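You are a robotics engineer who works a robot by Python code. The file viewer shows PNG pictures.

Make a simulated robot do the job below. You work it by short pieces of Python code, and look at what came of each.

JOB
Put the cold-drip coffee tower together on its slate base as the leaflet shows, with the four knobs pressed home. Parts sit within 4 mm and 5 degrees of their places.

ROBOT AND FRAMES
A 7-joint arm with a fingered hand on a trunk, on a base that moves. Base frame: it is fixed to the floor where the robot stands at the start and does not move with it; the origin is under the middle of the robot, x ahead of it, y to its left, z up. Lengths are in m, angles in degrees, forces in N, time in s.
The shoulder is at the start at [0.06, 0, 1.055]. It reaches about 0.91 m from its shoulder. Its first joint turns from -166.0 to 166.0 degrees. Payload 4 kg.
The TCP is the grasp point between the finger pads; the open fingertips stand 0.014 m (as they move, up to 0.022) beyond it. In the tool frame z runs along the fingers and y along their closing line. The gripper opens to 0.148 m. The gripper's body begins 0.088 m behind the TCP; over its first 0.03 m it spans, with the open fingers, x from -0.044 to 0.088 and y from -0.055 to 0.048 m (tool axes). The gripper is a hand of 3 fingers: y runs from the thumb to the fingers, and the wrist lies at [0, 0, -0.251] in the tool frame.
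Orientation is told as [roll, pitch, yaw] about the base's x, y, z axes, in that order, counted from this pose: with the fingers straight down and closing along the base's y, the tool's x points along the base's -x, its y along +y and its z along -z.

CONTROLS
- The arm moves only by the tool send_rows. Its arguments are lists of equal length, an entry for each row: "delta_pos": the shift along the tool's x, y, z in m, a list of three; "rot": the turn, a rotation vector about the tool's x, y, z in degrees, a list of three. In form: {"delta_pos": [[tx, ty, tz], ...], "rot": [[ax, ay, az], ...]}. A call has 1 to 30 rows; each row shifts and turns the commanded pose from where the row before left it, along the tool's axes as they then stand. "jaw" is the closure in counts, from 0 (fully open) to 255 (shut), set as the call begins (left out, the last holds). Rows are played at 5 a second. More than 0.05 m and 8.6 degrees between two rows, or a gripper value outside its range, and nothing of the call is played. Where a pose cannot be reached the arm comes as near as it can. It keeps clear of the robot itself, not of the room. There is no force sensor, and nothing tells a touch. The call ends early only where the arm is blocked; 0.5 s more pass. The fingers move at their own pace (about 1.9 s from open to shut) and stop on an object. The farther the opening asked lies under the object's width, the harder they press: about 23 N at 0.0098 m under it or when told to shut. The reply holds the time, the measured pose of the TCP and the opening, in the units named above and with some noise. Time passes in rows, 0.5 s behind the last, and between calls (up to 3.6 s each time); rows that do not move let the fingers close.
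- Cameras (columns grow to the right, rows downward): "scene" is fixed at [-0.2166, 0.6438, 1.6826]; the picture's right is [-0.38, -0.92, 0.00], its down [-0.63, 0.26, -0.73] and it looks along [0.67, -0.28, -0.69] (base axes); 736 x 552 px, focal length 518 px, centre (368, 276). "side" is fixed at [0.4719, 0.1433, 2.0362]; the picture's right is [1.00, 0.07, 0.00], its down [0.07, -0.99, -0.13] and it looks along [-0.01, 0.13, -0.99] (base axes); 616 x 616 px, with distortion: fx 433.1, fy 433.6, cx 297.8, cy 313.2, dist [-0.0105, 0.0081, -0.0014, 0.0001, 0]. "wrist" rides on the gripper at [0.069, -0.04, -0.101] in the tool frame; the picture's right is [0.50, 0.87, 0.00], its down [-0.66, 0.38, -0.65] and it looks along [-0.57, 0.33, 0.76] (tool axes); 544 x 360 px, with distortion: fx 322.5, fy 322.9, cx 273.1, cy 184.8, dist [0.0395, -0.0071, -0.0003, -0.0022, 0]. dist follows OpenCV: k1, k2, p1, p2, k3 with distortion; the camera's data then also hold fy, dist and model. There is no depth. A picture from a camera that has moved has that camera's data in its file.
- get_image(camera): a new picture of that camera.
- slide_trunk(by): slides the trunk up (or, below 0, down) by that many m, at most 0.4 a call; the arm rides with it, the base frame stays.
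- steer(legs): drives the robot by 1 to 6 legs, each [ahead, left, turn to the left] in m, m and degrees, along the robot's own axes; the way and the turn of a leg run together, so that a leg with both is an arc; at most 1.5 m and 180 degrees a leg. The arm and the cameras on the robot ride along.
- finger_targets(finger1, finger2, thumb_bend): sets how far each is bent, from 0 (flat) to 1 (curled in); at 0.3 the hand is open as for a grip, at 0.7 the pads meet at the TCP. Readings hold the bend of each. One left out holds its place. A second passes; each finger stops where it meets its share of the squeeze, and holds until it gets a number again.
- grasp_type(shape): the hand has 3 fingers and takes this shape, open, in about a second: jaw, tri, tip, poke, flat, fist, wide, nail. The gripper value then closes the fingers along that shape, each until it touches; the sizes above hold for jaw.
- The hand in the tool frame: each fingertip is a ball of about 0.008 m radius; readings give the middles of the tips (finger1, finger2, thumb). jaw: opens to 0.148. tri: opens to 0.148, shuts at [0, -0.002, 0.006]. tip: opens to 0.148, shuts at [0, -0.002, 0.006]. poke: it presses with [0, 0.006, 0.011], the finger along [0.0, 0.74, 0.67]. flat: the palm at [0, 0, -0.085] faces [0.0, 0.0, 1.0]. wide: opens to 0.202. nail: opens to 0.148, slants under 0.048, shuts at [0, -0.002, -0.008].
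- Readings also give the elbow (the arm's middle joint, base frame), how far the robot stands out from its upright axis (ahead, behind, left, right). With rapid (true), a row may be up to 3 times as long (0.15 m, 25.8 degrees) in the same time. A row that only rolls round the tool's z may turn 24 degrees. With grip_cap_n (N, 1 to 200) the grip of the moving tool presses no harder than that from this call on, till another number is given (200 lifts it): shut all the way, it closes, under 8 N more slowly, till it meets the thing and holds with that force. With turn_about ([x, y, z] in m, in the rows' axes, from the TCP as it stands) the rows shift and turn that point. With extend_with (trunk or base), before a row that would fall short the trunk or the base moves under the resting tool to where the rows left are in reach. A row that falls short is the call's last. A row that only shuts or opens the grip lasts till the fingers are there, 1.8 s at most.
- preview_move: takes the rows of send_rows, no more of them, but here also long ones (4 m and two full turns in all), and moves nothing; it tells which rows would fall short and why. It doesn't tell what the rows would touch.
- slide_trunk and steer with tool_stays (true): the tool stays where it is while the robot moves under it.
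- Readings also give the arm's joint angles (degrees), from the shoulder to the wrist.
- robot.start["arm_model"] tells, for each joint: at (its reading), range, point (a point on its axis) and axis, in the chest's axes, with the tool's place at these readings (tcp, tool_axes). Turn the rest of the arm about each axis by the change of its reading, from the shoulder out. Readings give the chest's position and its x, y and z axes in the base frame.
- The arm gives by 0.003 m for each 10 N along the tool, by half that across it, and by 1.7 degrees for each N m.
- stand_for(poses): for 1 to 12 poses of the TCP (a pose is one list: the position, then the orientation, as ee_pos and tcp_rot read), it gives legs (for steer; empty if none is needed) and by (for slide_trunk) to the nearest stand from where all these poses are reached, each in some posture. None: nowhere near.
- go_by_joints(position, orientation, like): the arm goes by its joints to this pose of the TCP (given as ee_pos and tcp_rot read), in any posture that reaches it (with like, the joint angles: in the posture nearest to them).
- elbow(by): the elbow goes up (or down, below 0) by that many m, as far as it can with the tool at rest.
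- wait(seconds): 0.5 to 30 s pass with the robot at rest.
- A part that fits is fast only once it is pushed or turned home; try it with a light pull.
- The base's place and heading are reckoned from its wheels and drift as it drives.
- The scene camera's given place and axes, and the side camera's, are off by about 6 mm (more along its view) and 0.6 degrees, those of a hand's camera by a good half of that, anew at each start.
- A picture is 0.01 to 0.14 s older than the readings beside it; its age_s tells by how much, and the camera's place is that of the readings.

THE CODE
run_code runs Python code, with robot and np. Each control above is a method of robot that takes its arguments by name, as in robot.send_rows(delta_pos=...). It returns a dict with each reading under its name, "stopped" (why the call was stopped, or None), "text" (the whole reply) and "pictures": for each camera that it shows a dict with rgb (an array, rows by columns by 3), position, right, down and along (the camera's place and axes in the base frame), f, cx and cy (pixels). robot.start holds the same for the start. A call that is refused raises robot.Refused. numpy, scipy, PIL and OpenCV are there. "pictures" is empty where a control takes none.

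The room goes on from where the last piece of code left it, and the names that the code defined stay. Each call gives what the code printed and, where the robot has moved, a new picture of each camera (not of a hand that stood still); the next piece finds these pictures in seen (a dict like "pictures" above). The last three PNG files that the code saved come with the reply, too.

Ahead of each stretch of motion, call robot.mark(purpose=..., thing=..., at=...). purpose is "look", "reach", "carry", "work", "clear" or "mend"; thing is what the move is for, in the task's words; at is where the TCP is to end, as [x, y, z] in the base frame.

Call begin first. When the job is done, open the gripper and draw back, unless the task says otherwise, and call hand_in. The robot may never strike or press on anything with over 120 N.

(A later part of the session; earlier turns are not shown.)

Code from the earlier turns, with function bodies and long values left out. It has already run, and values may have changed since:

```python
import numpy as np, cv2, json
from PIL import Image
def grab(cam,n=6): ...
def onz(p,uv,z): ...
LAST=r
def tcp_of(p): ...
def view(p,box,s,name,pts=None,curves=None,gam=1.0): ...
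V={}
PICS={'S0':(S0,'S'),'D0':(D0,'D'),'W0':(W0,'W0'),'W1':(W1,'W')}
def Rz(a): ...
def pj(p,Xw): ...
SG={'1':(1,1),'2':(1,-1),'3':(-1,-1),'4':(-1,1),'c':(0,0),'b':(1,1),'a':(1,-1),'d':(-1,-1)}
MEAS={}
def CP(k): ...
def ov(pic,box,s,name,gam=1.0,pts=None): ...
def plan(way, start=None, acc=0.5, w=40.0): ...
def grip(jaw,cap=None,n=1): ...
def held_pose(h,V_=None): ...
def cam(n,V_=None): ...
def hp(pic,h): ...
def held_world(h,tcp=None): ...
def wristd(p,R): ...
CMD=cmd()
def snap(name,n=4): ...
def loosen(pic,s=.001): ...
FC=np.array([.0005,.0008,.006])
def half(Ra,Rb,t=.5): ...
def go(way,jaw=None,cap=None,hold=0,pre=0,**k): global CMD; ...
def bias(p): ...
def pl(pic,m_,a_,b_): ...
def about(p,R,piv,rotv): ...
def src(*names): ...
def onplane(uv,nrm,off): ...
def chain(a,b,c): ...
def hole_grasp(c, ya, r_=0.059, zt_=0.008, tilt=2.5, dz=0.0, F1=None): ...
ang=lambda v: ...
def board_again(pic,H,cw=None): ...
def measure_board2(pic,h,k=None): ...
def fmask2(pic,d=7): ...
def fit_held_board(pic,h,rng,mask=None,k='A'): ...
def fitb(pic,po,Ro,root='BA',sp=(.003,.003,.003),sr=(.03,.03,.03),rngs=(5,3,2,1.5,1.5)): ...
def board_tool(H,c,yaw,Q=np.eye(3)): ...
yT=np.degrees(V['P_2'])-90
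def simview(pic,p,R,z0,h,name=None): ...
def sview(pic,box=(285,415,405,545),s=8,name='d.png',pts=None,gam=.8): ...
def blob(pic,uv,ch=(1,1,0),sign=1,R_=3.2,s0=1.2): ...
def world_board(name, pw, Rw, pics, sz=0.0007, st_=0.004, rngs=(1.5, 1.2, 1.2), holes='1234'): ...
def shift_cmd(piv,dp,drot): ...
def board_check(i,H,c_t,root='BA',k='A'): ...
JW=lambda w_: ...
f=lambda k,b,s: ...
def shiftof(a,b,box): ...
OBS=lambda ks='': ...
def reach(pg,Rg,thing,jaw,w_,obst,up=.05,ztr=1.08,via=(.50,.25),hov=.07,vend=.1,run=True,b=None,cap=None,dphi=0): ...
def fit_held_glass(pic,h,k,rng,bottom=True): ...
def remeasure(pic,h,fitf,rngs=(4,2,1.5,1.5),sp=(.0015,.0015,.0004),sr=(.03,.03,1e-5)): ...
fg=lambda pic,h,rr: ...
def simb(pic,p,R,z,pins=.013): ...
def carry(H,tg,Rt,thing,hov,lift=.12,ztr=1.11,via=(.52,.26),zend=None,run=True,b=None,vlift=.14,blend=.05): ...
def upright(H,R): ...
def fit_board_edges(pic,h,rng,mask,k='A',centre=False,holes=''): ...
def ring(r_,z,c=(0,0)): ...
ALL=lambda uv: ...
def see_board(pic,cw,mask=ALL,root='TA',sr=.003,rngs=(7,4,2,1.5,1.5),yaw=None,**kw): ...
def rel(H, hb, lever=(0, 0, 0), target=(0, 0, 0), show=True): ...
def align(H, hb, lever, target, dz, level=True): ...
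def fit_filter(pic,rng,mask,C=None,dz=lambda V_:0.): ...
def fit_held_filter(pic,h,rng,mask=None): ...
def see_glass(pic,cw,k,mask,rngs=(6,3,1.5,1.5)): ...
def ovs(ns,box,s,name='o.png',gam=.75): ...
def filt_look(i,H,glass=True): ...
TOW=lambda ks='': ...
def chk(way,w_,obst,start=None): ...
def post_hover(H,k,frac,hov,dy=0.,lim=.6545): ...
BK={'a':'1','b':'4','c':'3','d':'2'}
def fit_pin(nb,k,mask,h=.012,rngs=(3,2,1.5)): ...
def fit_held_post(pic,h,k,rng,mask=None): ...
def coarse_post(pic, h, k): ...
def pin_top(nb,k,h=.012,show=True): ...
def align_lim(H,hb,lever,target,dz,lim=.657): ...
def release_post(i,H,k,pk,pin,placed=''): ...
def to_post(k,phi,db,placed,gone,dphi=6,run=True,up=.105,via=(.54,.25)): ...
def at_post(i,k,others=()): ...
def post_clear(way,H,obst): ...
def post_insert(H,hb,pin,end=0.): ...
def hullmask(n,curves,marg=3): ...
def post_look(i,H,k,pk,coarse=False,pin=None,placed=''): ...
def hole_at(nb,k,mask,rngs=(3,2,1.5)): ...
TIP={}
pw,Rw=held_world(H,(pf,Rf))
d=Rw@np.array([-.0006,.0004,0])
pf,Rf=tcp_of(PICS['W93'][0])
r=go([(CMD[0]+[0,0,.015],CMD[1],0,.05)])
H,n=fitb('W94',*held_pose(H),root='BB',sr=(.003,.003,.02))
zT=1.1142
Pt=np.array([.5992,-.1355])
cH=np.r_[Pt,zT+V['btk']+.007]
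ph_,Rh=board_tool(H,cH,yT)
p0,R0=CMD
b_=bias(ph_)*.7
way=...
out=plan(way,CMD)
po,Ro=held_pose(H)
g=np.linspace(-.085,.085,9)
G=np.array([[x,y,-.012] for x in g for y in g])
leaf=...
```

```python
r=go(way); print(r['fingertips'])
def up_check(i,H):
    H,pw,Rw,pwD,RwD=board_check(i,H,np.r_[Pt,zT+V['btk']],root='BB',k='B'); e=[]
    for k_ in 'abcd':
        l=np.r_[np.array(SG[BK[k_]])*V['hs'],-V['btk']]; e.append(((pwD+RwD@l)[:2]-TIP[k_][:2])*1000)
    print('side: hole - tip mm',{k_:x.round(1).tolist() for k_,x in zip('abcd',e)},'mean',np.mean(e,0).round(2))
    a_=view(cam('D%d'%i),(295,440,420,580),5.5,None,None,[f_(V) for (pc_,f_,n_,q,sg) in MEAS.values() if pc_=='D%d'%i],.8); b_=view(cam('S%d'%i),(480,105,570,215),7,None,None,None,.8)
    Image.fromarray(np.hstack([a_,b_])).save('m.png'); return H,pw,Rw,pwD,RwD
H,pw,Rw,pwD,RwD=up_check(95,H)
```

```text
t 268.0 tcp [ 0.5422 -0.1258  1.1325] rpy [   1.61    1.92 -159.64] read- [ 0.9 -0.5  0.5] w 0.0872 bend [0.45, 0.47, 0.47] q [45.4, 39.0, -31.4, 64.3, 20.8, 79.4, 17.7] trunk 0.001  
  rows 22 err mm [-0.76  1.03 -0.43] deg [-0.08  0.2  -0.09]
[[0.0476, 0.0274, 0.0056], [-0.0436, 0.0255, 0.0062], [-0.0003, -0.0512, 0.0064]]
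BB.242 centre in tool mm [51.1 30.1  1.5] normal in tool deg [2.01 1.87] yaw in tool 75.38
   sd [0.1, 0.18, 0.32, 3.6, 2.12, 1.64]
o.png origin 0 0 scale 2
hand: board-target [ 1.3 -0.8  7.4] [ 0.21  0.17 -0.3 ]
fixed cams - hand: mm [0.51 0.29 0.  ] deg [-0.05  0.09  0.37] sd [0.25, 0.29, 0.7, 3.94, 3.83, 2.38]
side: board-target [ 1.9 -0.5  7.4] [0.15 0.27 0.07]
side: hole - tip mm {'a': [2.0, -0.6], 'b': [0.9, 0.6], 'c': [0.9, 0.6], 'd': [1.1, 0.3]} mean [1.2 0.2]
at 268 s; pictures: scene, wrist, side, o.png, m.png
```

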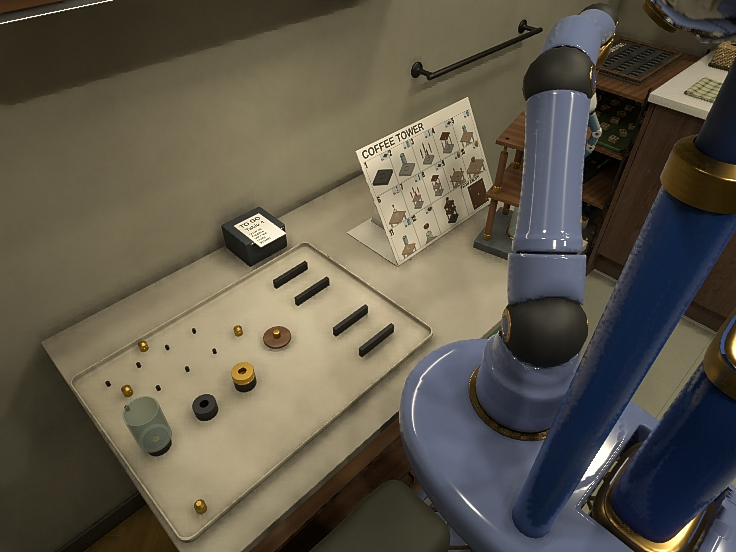

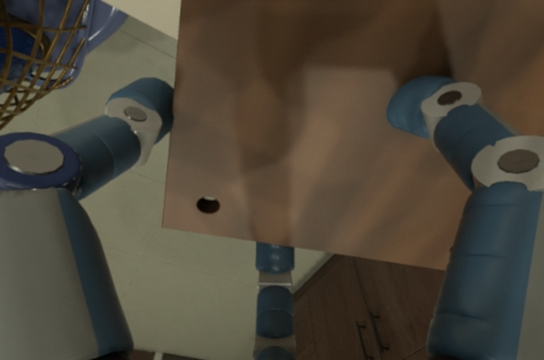

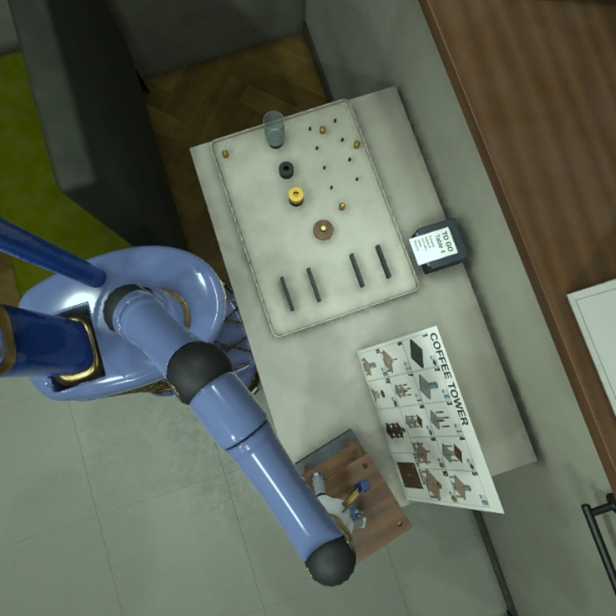

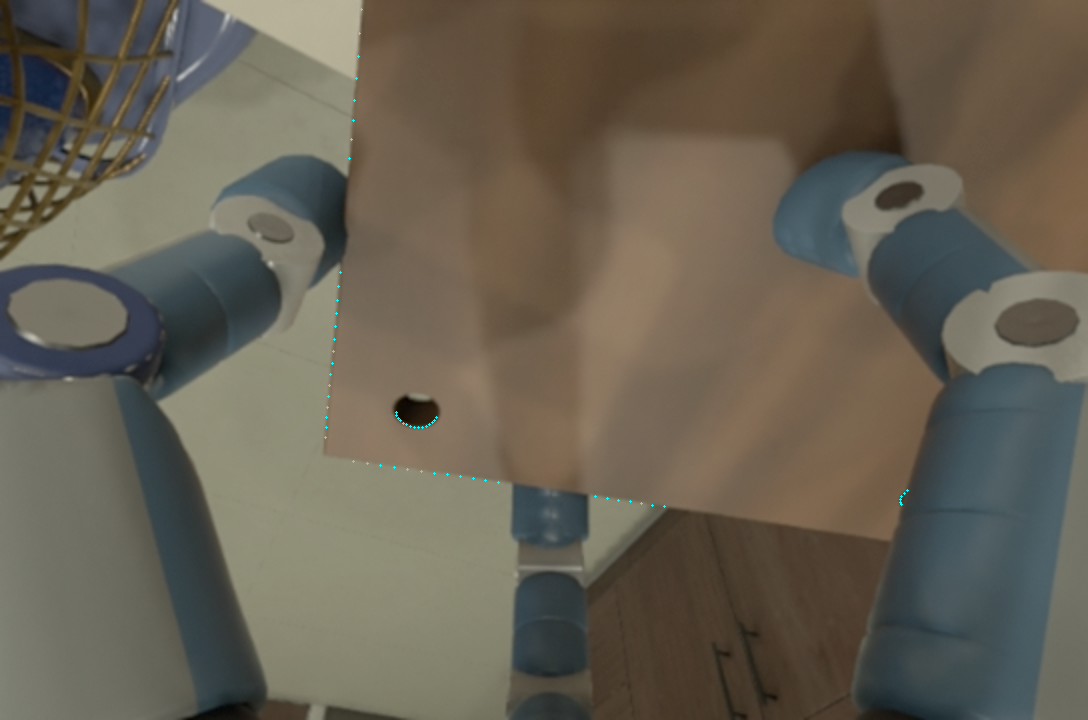

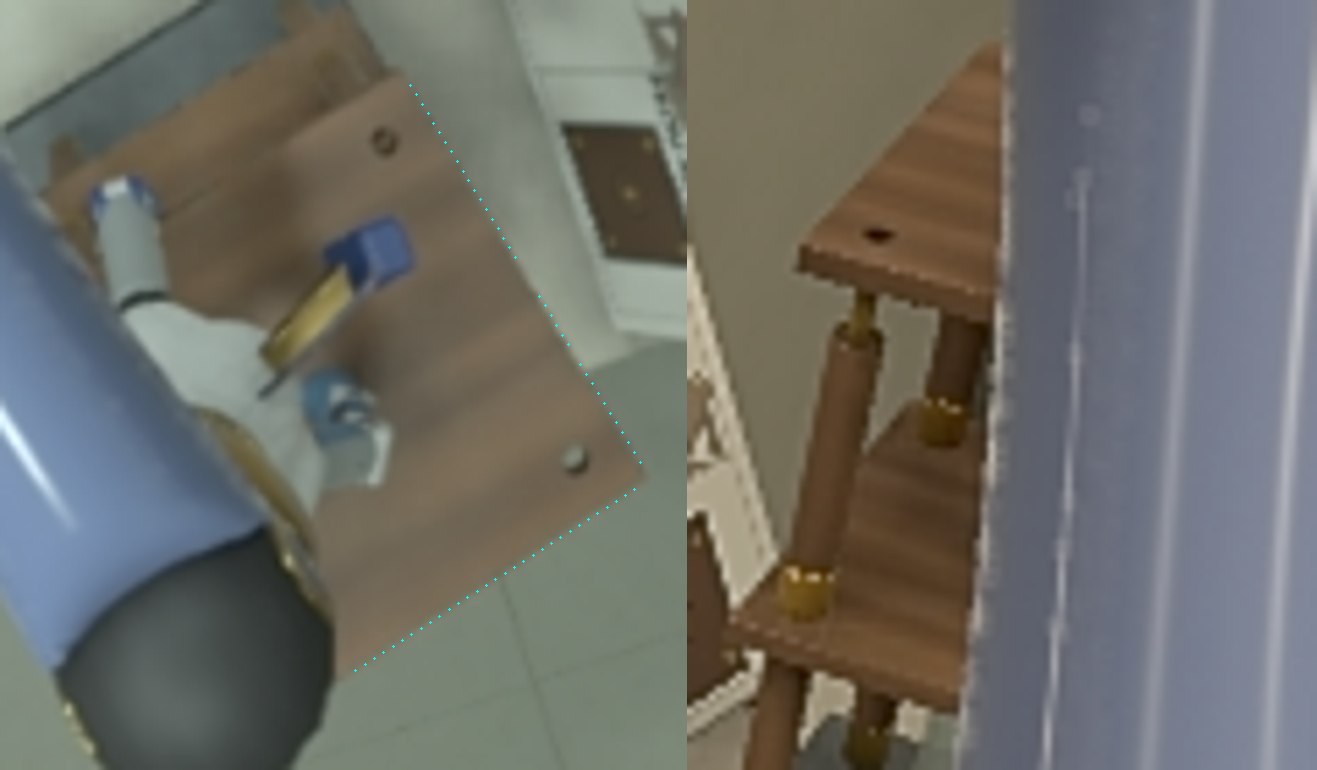

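```python
pa,Ra=shift_cmd(pw,np.array([-.0013,-.0001,-.005]),[-.15,-.2,0]); r=go([(pa,Ra,0,.02)])
H,pw,Rw,pwD,RwD=up_check(96,H)
```

```text
t 268.7 tcp [ 0.5417 -0.1268  1.127 ] rpy [   1.88    2.08 -159.7 ] read- [-0.5 -1.8  0.4] w 0.0873 bend [0.45, 0.47, 0.47] q [45.3, 38.8, -31.4, 65.7, 20.8, 78.0, 17.3] trunk 0.001  
  rows 2 err mm [ 0.1   0.15 -0.7 ] deg [-0.12  0.16 -0.16]
BB.244 centre in tool mm [51.8 30.2  1.1] normal in tool deg [1.85 2.01] yaw in tool 75.06
   sd [0.1, 0.21, 0.33, 3.66, 2.47, 1.65]
o.png origin 0 0 scale 2
hand: board-target [ 1.6 -1.6  2.6] [ 0.21 -0.17 -0.05]
fixed cams - hand: mm [-0.38  0.42 -0.01] deg [-0.07  0.11  0.48] sd [0.25, 0.29, 0.7, 3.94, 3.83, 2.39]
side: board-target [ 1.2 -1.2  2.6] [ 0.14 -0.06  0.43]
side: hole - tip mm {'a': [1.5, -0.7], 'b': [-0.3, -0.0], 'c': [0.2, -0.7], 'd': [1.0, -0.5]} mean [ 0.59 -0.5 ]
at 269 s; pictures: scene, wrist, side, o.png, m.png
```

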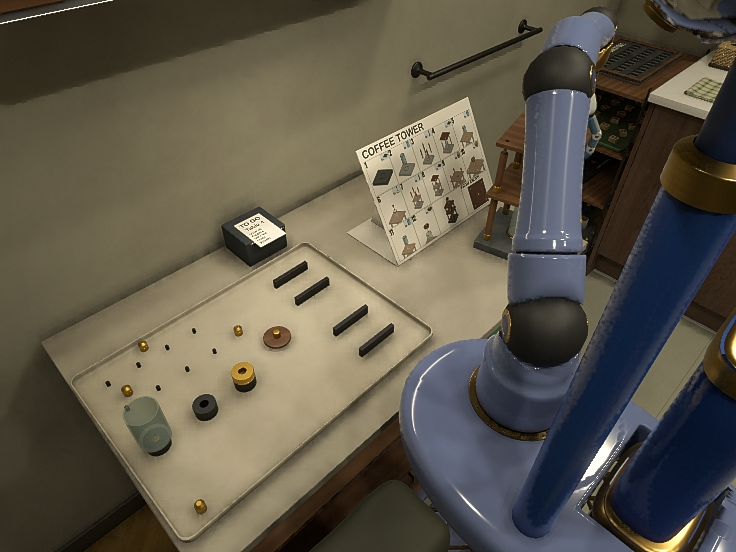

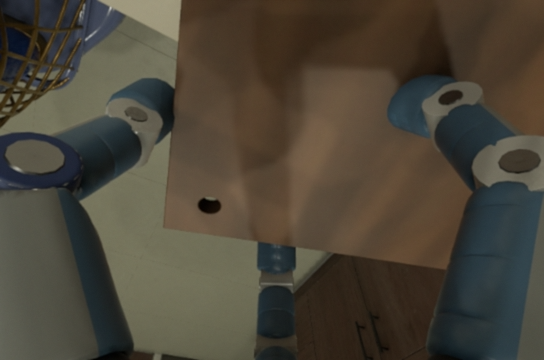

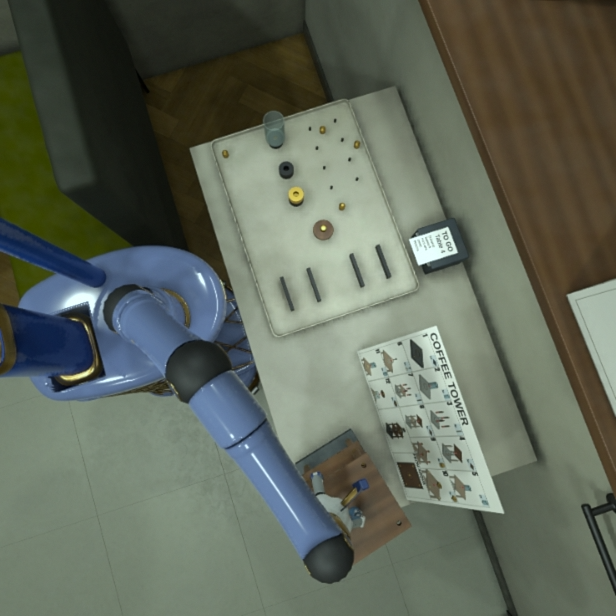

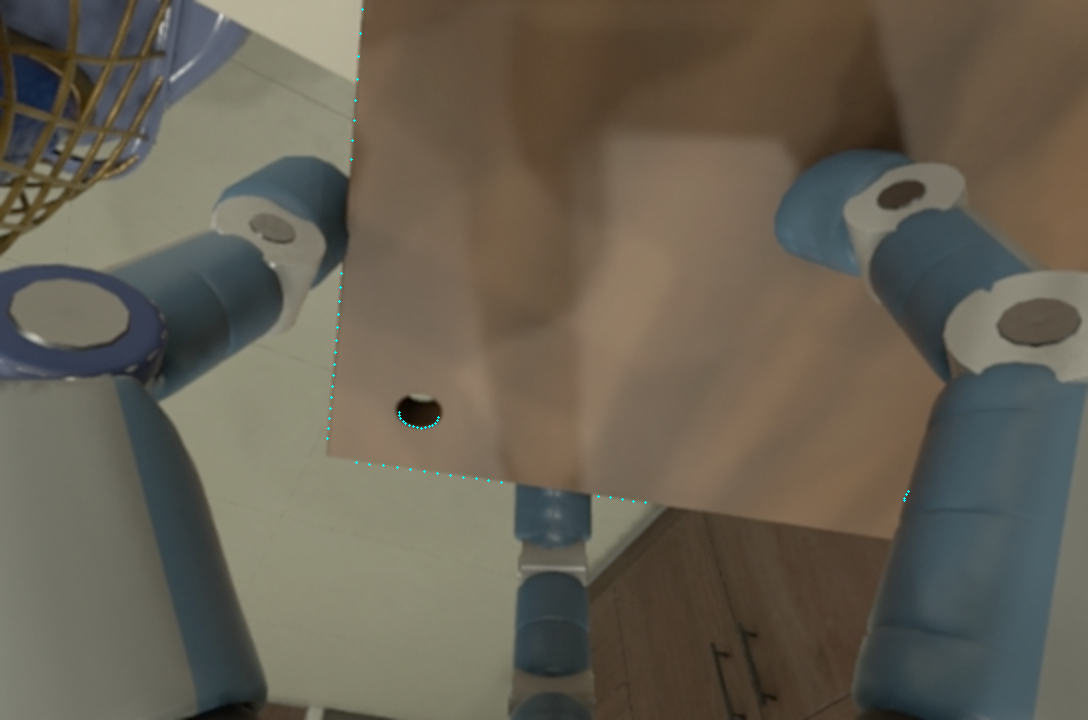

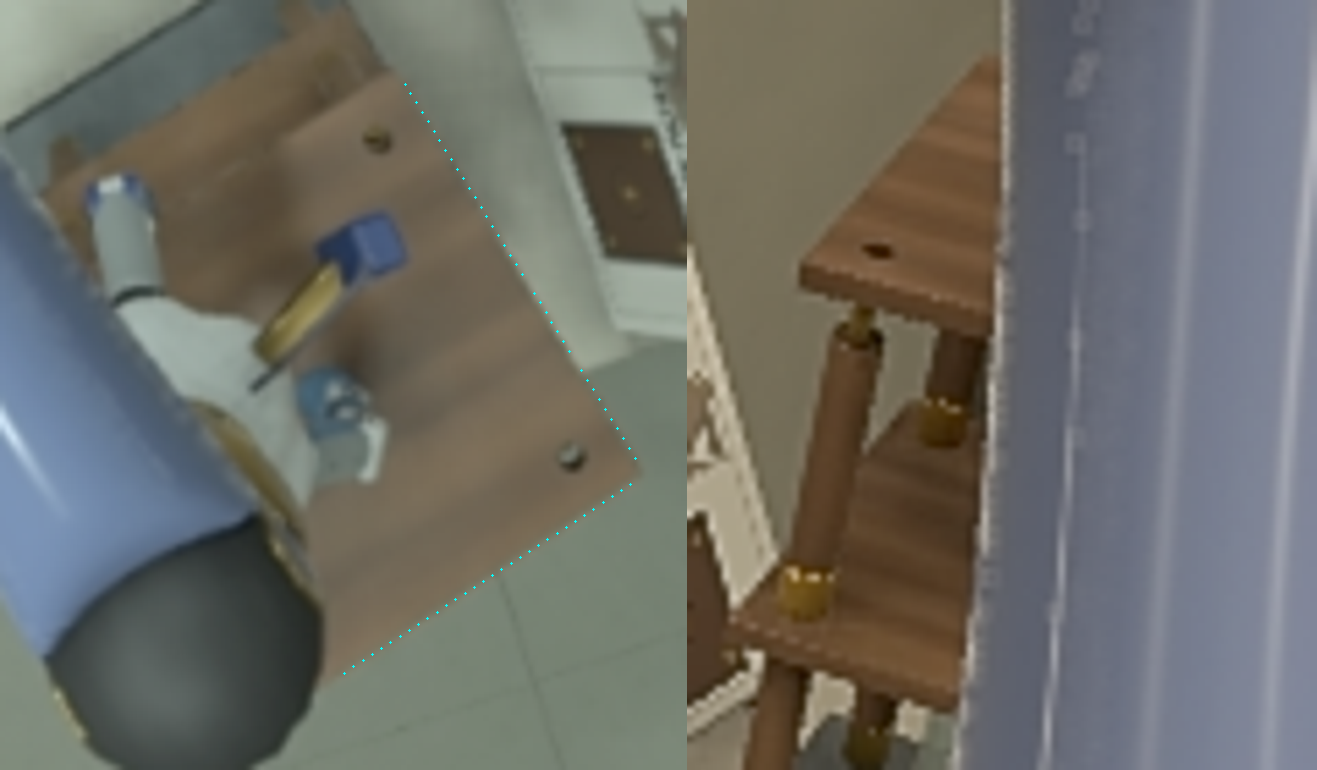

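```python
pa,Ra=shift_cmd(pw,np.array([-.0009,.0007,-.009]),[0,0,-.25]); r=go([(pa+[0,0,.0072],Ra,.0008,.015),(pa,Ra,0,.015)])
H,pw,Rw,pwD,RwD=up_check(97,H)
```

```text
t 270.0 tcp [ 0.5396 -0.1257  1.1174] rpy [   1.88    2.12 -159.57] read- [ 1.2 -0.8  1.8] w 0.0873 bend [0.45, 0.47, 0.47] q [45.0, 38.8, -31.3, 67.3, 20.9, 76.5, 17.1] trunk 0.001  
  rows 4 err mm [-1.14  0.3  -1.24] deg [-0.11  0.13  0.22]
BB.246 centre in tool mm [51.9 30.2  0.8] normal in tool deg [1.72 2.11] yaw in tool 75.1
   sd [0.1, 0.21, 0.33, 3.65, 2.45, 1.64]
o.png origin 0 0 scale 2
hand: board-target [-0.4 -0.4 -6.6] [ 0.36 -0.3   0.04]
fixed cams - hand: mm [0.79 0.1  0.01] deg [-0.1   0.16  0.38] sd [0.25, 0.29, 0.7, 3.94, 3.85, 2.41]
side: board-target [ 0.3 -0.3 -6.6] [ 0.26 -0.14  0.41]
side: hole - tip mm {'a': [0.6, 0.2], 'b': [-1.1, 0.9], 'c': [-0.6, 0.2], 'd': [0.2, 0.4]} mean [-0.22  0.42]
at 270 s; pictures: scene, wrist, side, o.png, m.png
```

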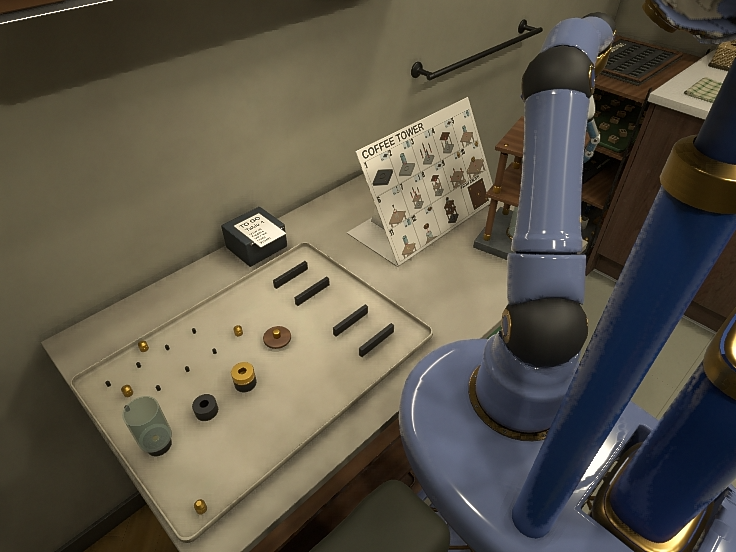

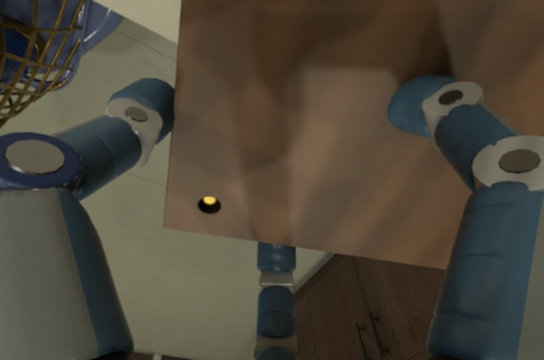

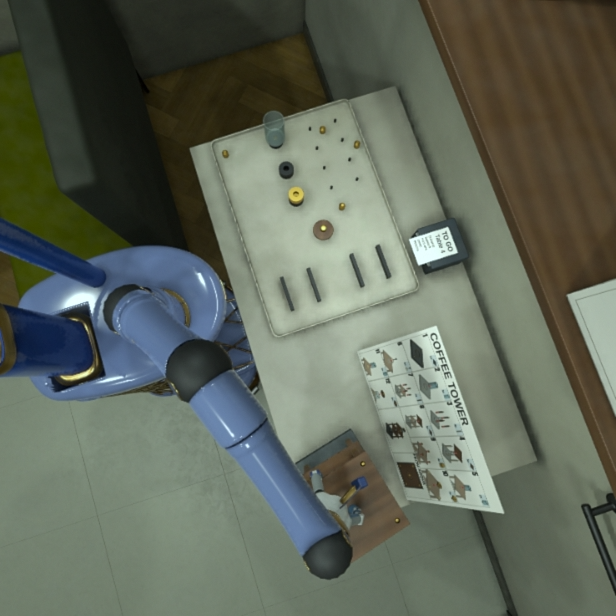

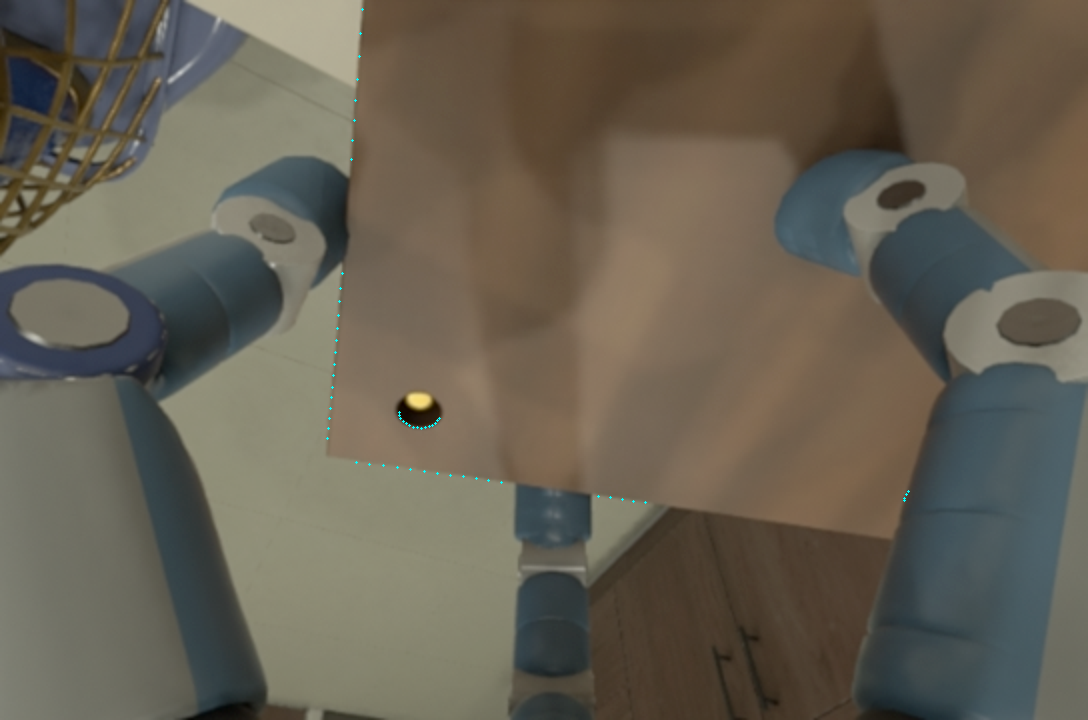

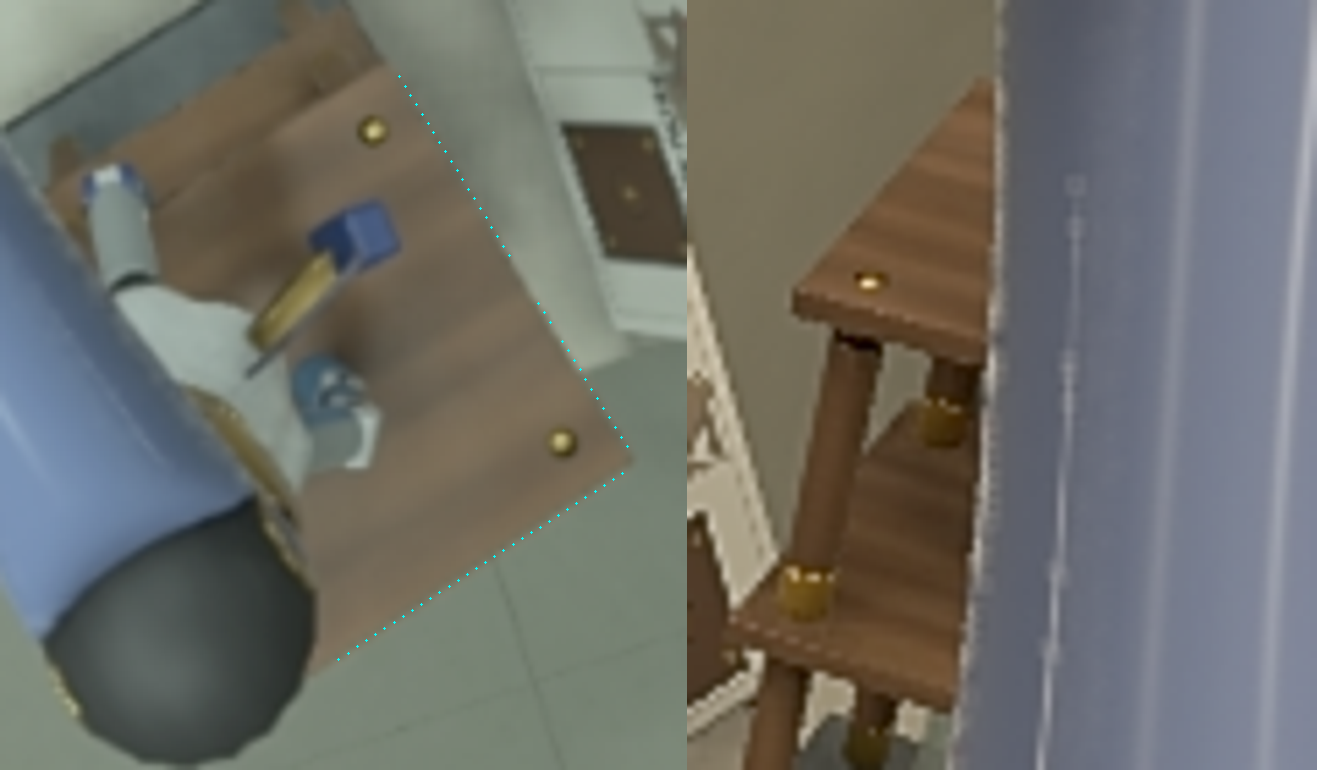

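```python
r=go([(CMD[0]+[.0002,-.0002,-.016],CMD[1],0,.022)])
H,pw,Rw,pwD,RwD=up_check(98,H)
po,Ro=held_pose(H); print(((np.array(LAST['fingertips'])-po)@Ro*1000).round(1)); pin_top(hp('W98',H),'c')
```

```text
t 271.1 tcp [ 0.54   -0.1267  1.1046] rpy [   1.95    2.27 -159.64] read- [ 1.6 -0.3 -0.3] w 0.0864 bend [0.45, 0.47, 0.47] q [45.0, 39.2, -30.9, 69.1, 21.3, 74.2, 16.6] trunk 0.001  
  rows 4 err mm [-0.92 -0.47  1.95] deg [-0.13 -0.04  0.15]
BB.248 centre in tool mm [51.3 30.6  0.7] normal in tool deg [1.52 2.37] yaw in tool 75.13
   sd [0.1, 0.19, 0.33, 3.72, 2.24, 1.68]
o.png origin 0 0 scale 2
hand: board-target [ -0.5  -2.1 -19.2] [ 0.65 -0.55 -0.06]
fixed cams - hand: mm [1.48 0.89 0.01] deg [-0.08  0.12  0.3 ] sd [0.25, 0.29, 0.7, 3.93, 3.84, 2.4]
side: board-target [  1.   -1.2 -19.2] [ 0.58 -0.43  0.24]
side: hole - tip mm {'a': [1.3, -0.9], 'b': [-0.1, 0.1], 'c': [0.1, -0.3], 'd': [0.6, -0.4]} mean [ 0.51 -0.37]
[[ -3.8  -3.8  -4.9]
 [-27.9 -91.   -8. ]
 [-90.2 -29.   -9.7]]
pin c top blob [204.5 220.8] area 0.56 offset mm [-1.26  3.95]
at 271 s; pictures: scene, wrist, side, o.png, m.png
```

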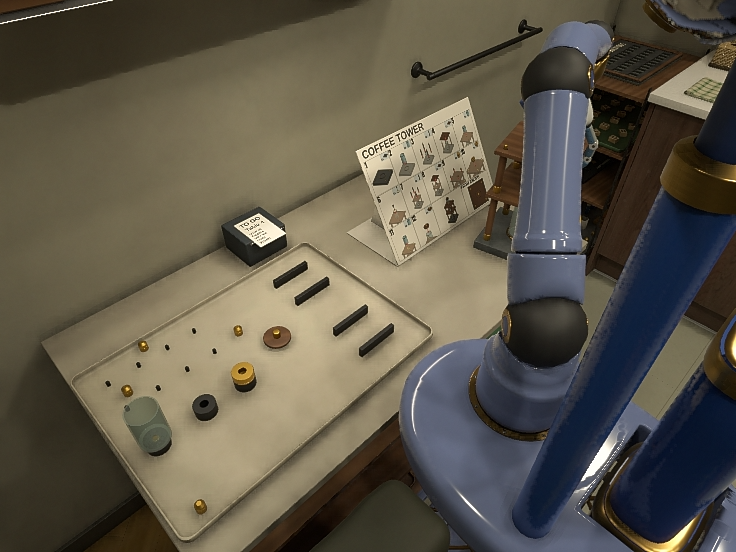

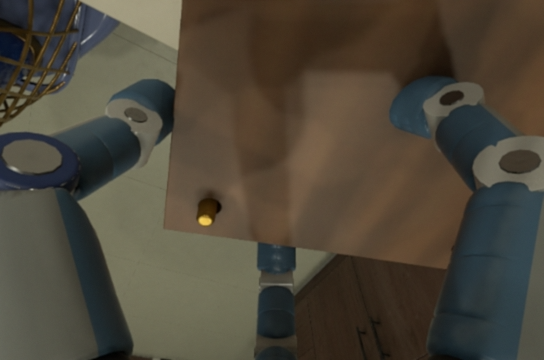

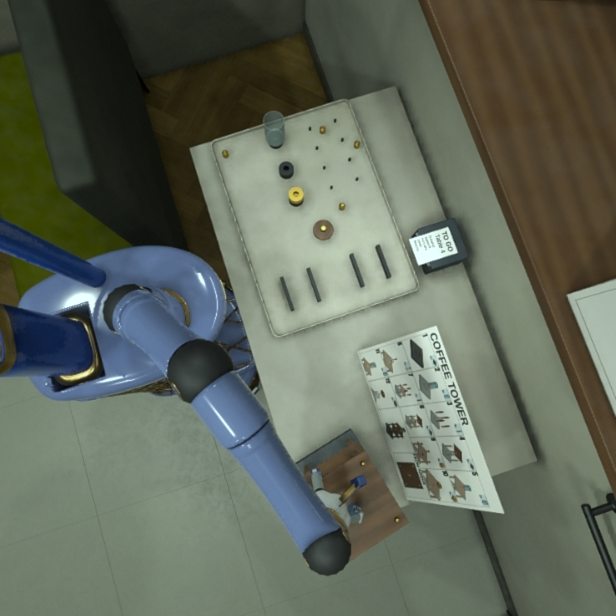

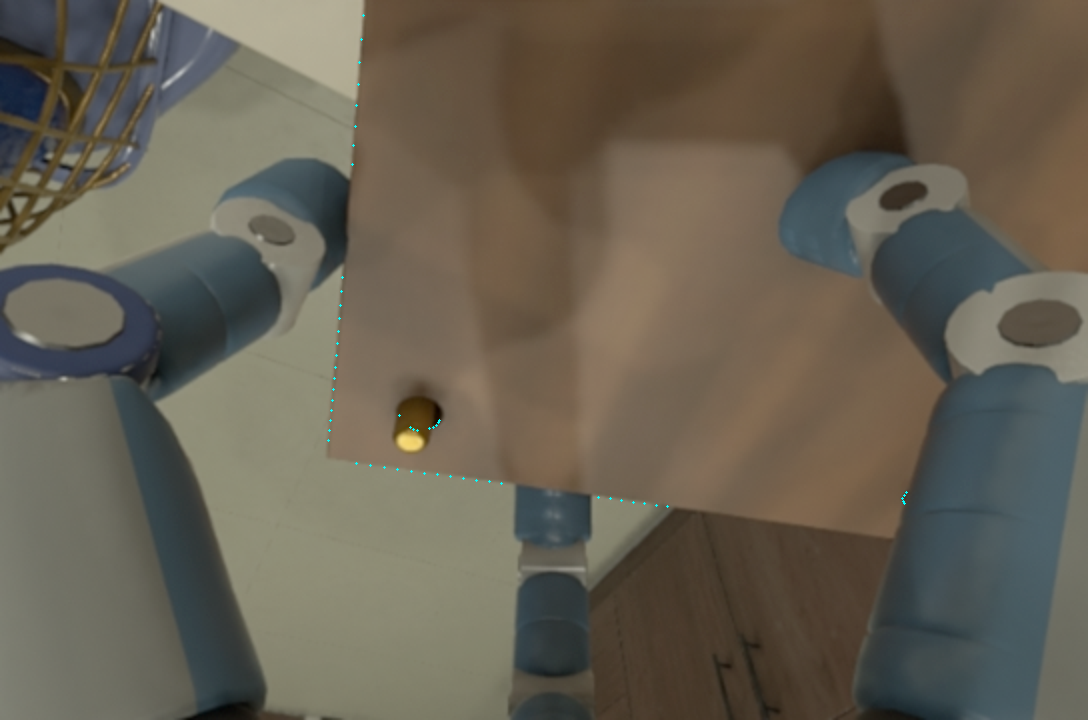

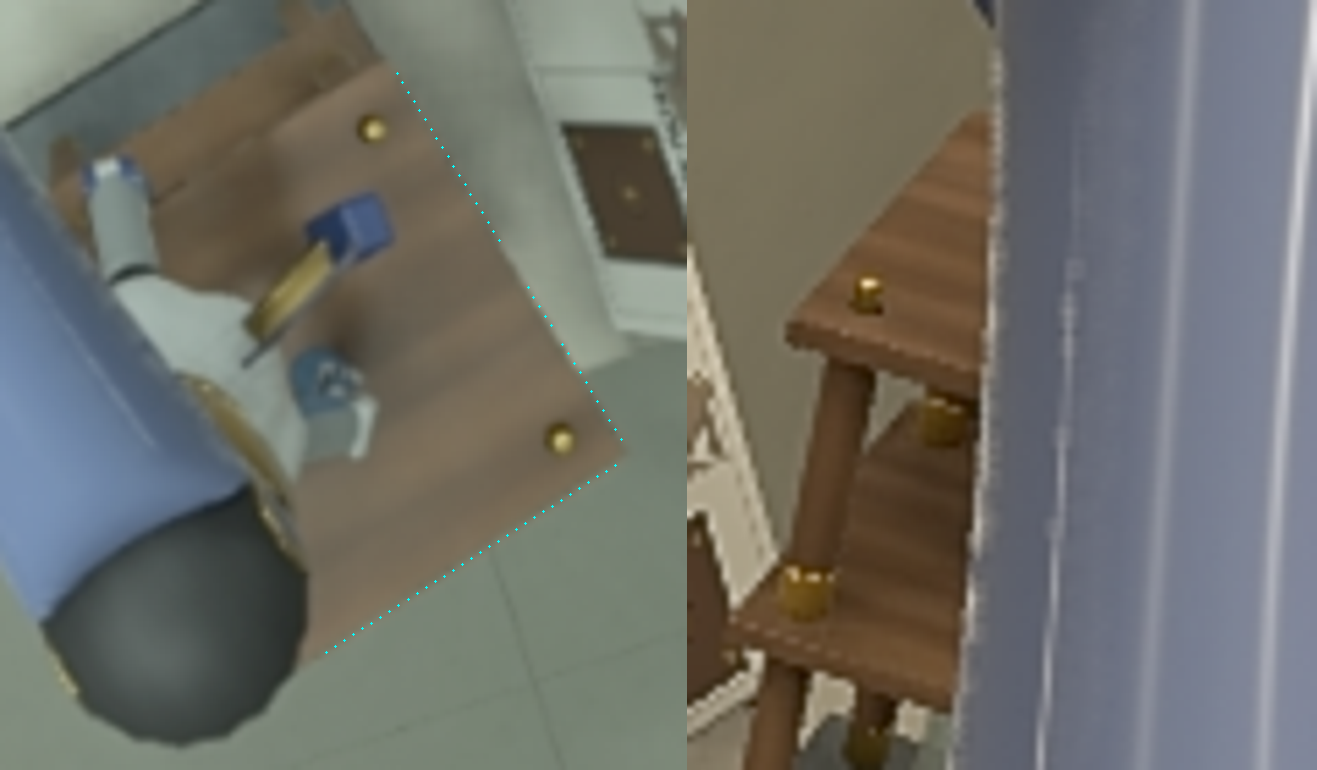

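```python
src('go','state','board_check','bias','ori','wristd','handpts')
print(TIP); print(FC); print({k:V[k] for k in V if not k.startswith('n') and '.' not in k})
s=grab('scene',8); PICS['S99']=(s,'S')
view(s,(470,95,590,235),7,'s.png',gam=.8)
w=grab('wrist',4); Image.fromarray(cv2.resize(w['rgb'],None,fx=2,fy=2,interpolation=cv2.INTER_CUBIC)).save('w.png')
```

```text
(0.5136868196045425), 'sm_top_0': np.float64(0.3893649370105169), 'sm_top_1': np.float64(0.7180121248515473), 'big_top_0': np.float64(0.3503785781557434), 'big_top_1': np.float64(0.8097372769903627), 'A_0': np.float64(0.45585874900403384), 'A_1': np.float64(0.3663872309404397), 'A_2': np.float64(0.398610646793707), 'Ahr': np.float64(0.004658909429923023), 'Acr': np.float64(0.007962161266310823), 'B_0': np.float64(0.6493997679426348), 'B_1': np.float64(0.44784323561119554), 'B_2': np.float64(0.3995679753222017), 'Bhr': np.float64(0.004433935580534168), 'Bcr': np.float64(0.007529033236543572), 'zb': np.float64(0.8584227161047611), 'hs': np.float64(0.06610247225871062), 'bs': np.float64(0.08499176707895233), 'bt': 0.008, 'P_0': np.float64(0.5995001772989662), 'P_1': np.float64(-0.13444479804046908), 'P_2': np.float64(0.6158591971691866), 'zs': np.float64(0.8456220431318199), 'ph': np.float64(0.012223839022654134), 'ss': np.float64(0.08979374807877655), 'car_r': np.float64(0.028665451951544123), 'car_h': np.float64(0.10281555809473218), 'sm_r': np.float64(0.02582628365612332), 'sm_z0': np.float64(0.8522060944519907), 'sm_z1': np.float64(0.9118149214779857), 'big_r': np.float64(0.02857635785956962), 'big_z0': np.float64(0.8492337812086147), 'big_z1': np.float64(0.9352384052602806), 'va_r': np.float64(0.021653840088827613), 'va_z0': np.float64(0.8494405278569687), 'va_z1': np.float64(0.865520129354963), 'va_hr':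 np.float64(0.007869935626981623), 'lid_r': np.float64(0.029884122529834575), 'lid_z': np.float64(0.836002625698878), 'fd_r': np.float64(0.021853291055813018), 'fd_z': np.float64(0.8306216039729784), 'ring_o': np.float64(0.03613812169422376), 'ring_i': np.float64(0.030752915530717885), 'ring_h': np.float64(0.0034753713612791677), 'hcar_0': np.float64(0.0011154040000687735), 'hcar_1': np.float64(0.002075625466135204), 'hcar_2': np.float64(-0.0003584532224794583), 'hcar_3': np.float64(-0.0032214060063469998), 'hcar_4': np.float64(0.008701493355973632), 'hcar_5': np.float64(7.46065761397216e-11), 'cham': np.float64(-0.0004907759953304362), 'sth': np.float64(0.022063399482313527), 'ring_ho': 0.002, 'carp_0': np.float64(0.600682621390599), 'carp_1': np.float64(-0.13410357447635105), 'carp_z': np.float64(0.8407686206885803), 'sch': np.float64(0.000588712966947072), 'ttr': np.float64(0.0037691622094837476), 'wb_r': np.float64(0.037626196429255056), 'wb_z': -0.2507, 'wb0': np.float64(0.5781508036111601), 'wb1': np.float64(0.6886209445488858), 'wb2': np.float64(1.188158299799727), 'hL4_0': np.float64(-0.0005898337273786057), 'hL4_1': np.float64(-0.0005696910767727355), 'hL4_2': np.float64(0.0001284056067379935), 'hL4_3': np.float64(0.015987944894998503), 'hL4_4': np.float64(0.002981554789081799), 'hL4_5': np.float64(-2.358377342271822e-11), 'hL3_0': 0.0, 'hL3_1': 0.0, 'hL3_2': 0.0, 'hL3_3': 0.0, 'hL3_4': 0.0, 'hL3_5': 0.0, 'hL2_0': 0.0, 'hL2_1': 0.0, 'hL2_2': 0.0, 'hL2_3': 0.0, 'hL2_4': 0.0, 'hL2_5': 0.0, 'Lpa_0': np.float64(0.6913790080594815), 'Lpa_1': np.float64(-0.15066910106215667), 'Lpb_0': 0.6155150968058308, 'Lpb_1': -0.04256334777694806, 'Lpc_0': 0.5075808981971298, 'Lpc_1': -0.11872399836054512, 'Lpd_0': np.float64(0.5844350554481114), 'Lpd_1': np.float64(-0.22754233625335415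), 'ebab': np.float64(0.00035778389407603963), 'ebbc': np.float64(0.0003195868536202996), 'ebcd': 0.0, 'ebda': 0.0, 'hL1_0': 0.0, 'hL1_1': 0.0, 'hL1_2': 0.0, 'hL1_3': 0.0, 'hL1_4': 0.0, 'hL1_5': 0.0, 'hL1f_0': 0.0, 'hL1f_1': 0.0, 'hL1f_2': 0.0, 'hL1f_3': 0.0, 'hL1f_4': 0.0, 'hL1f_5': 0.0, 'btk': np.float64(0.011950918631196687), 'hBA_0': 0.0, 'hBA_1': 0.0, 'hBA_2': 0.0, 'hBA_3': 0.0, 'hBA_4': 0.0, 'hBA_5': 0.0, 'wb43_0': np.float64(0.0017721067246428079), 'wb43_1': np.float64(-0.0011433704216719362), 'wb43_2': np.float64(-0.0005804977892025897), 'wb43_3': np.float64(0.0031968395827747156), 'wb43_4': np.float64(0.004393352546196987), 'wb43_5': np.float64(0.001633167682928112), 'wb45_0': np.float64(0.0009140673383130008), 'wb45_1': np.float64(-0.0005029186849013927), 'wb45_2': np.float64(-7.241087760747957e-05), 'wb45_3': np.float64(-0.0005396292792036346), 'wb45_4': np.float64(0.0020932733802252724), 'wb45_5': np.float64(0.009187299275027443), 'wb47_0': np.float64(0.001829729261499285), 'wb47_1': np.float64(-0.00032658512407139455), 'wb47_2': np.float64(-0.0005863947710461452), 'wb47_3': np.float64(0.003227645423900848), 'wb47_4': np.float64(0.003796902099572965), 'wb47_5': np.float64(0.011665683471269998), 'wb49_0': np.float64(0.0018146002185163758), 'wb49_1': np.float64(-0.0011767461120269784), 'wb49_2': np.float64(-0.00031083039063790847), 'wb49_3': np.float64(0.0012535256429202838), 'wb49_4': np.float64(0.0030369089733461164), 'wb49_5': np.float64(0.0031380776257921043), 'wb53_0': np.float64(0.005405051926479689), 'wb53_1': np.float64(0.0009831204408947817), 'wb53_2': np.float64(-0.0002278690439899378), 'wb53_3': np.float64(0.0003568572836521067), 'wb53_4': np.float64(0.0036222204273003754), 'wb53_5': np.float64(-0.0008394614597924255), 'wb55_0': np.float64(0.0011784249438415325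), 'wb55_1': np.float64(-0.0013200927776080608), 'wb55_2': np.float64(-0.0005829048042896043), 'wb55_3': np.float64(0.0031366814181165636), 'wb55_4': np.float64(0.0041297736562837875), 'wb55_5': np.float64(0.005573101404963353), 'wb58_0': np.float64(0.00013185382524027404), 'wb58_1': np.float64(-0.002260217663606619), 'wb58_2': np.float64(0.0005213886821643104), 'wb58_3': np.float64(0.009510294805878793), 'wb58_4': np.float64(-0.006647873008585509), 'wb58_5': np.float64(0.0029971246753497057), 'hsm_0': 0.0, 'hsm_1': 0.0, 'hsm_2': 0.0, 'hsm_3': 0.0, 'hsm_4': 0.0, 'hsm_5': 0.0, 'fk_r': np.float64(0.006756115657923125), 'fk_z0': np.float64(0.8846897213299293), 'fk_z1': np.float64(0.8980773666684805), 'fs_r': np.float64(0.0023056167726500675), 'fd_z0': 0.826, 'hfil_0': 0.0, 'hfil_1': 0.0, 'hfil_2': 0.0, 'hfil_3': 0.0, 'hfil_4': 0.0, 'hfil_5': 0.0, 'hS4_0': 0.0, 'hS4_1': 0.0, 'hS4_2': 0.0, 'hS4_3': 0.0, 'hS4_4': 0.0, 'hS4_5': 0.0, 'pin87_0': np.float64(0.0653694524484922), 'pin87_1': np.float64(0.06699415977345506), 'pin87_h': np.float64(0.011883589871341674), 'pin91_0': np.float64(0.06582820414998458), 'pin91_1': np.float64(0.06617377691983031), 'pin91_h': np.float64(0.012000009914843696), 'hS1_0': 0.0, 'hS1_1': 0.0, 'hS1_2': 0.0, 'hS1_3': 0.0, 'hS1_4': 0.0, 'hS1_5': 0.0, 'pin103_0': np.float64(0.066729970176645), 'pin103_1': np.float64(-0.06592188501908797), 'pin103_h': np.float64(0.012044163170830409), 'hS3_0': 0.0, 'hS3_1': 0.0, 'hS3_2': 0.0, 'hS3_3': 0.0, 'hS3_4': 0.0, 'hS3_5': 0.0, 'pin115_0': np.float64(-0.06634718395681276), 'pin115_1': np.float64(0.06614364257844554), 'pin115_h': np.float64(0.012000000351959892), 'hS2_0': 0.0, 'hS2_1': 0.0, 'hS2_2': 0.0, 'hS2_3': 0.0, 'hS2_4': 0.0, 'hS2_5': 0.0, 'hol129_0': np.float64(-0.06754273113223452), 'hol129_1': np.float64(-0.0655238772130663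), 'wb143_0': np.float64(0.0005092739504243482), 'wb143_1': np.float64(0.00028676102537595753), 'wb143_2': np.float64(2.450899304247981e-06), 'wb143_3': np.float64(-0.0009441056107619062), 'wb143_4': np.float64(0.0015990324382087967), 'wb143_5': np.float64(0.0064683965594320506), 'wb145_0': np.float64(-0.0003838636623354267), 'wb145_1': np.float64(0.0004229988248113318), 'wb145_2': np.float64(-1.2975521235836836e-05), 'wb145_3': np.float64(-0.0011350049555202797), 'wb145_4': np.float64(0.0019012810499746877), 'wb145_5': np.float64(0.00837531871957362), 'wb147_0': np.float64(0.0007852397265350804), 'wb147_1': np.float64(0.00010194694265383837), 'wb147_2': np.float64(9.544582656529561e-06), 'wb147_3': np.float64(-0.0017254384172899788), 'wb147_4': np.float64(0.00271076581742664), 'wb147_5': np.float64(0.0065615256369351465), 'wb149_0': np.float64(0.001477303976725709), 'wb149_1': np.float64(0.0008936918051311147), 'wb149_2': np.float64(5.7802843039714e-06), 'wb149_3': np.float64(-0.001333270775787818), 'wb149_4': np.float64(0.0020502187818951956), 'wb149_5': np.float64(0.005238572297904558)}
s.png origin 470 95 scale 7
at 271 s; pictures: s.png, w.png
```

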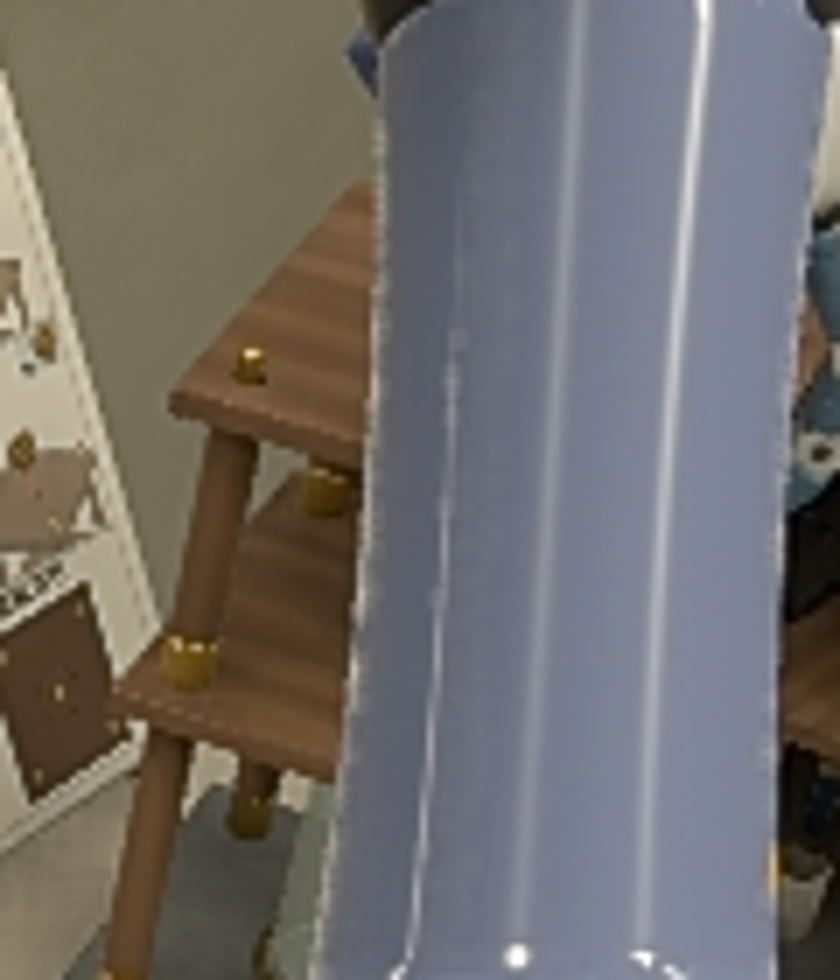

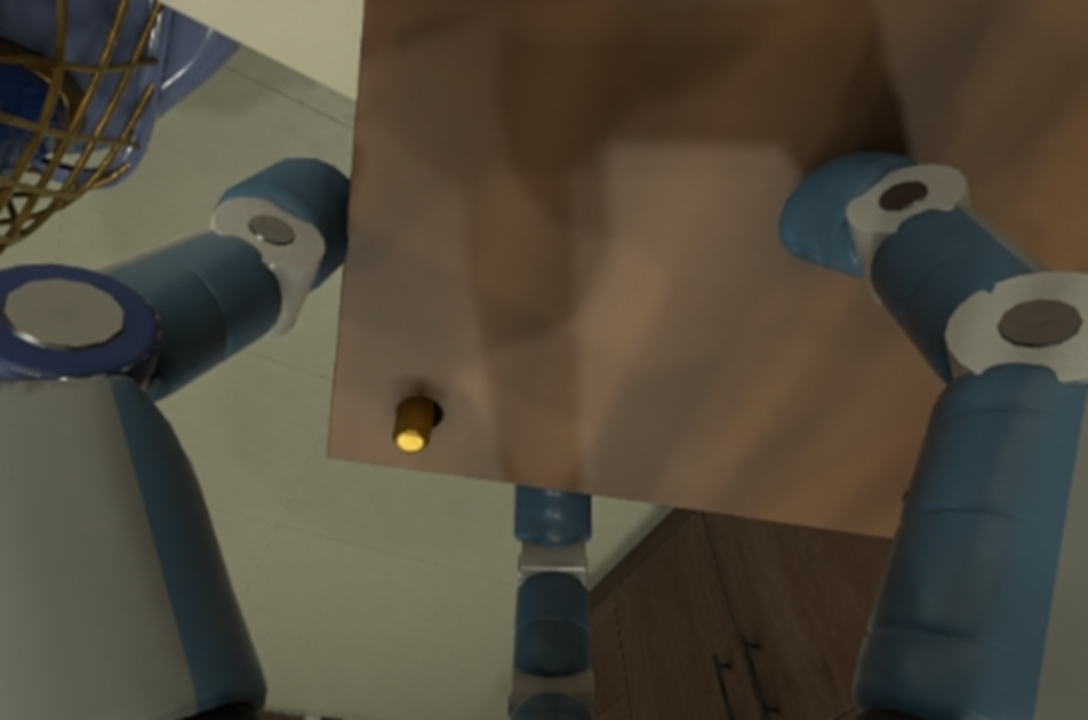

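```python
robot.mark(purpose='clear',thing='upper board',at=(CMD[0]+[0,0,.03]).round(4).tolist())
r=grip(132)
print(np.linalg.norm(np.array([r['fingertips'][k][:2] for k in r['fingertips']]),axis=1) if isinstance(r['fingertips'],dict) else r['fingertips'])
H,pw,Rw,pwD,RwD=up_check(99,H)
for k,uv in dict(a=(396.56,519.55),b=(362.59,463.27),c=(308.49,497.55),d=(342.32,555.36)).items():
    print(k,uv,blob('D99',uv))
```

```text
t 272.4 tcp [ 0.5407 -0.1264  1.1027] rpy [   2.04    2.52 -159.62] read- [1.2 0.3 1.2] w 0.0996 bend [0.41, 0.44, 0.44] q [44.9, 39.0, -31.0, 69.6, 21.3, 73.7, 16.5] trunk 0.001  
  tips [[0.0524, 0.0312, 0.0055], [-0.048, 0.0289, 0.0065], [-0.0004, -0.055, 0.0055]]
[[0.0524, 0.0312, 0.0055], [-0.048, 0.0289, 0.0065], [-0.0004, -0.055, 0.0055]]
BB.250 centre in tool mm [50.1 33.3  3.2] normal in tool deg [1.49 2.54] yaw in tool 75.09
   sd [0.11, 0.77, 0.79, 3.92, 2.88, 1.62]
o.png origin 0 0 scale 2
hand: board-target [  0.1  -4.7 -23.3] [ 0.83 -0.79  0.  ]
fixed cams - hand: mm [ 1.41 -1.97  0.05] deg [-0.01 -0.    0.86] sd [2.44, 1.77, 0.7, 3.99, 3.99, 3.83]
side: board-target [  1.5  -6.6 -23.2] [ 0.82 -0.78  0.87]
side: hole - tip mm {'a': [2.1, -5.3], 'b': [-0.5, -5.2], 'c': [0.6, -6.7], 'd': [2.3, -5.9]} mean [ 1.09 -5.77]
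a (396.56, 519.55) (array([396.3253, 518.2912]), array([    103.13, -103469.07,  103522.64]))
b (362.59, 463.27) (array([361.9796, 463.0764]), array([  0.82, -50.1 ,  86.19]))
c (308.49, 497.55) (array([309.696 , 496.0391]), array([   206.02, -33294.77,  33359.23]))
d (342.32, 555.36) (array([322.5995, 558.3625]), array([ 9.42, 51.7 , 25.43]))
at 272 s; pictures: scene, wrist, side, o.png, m.png
```

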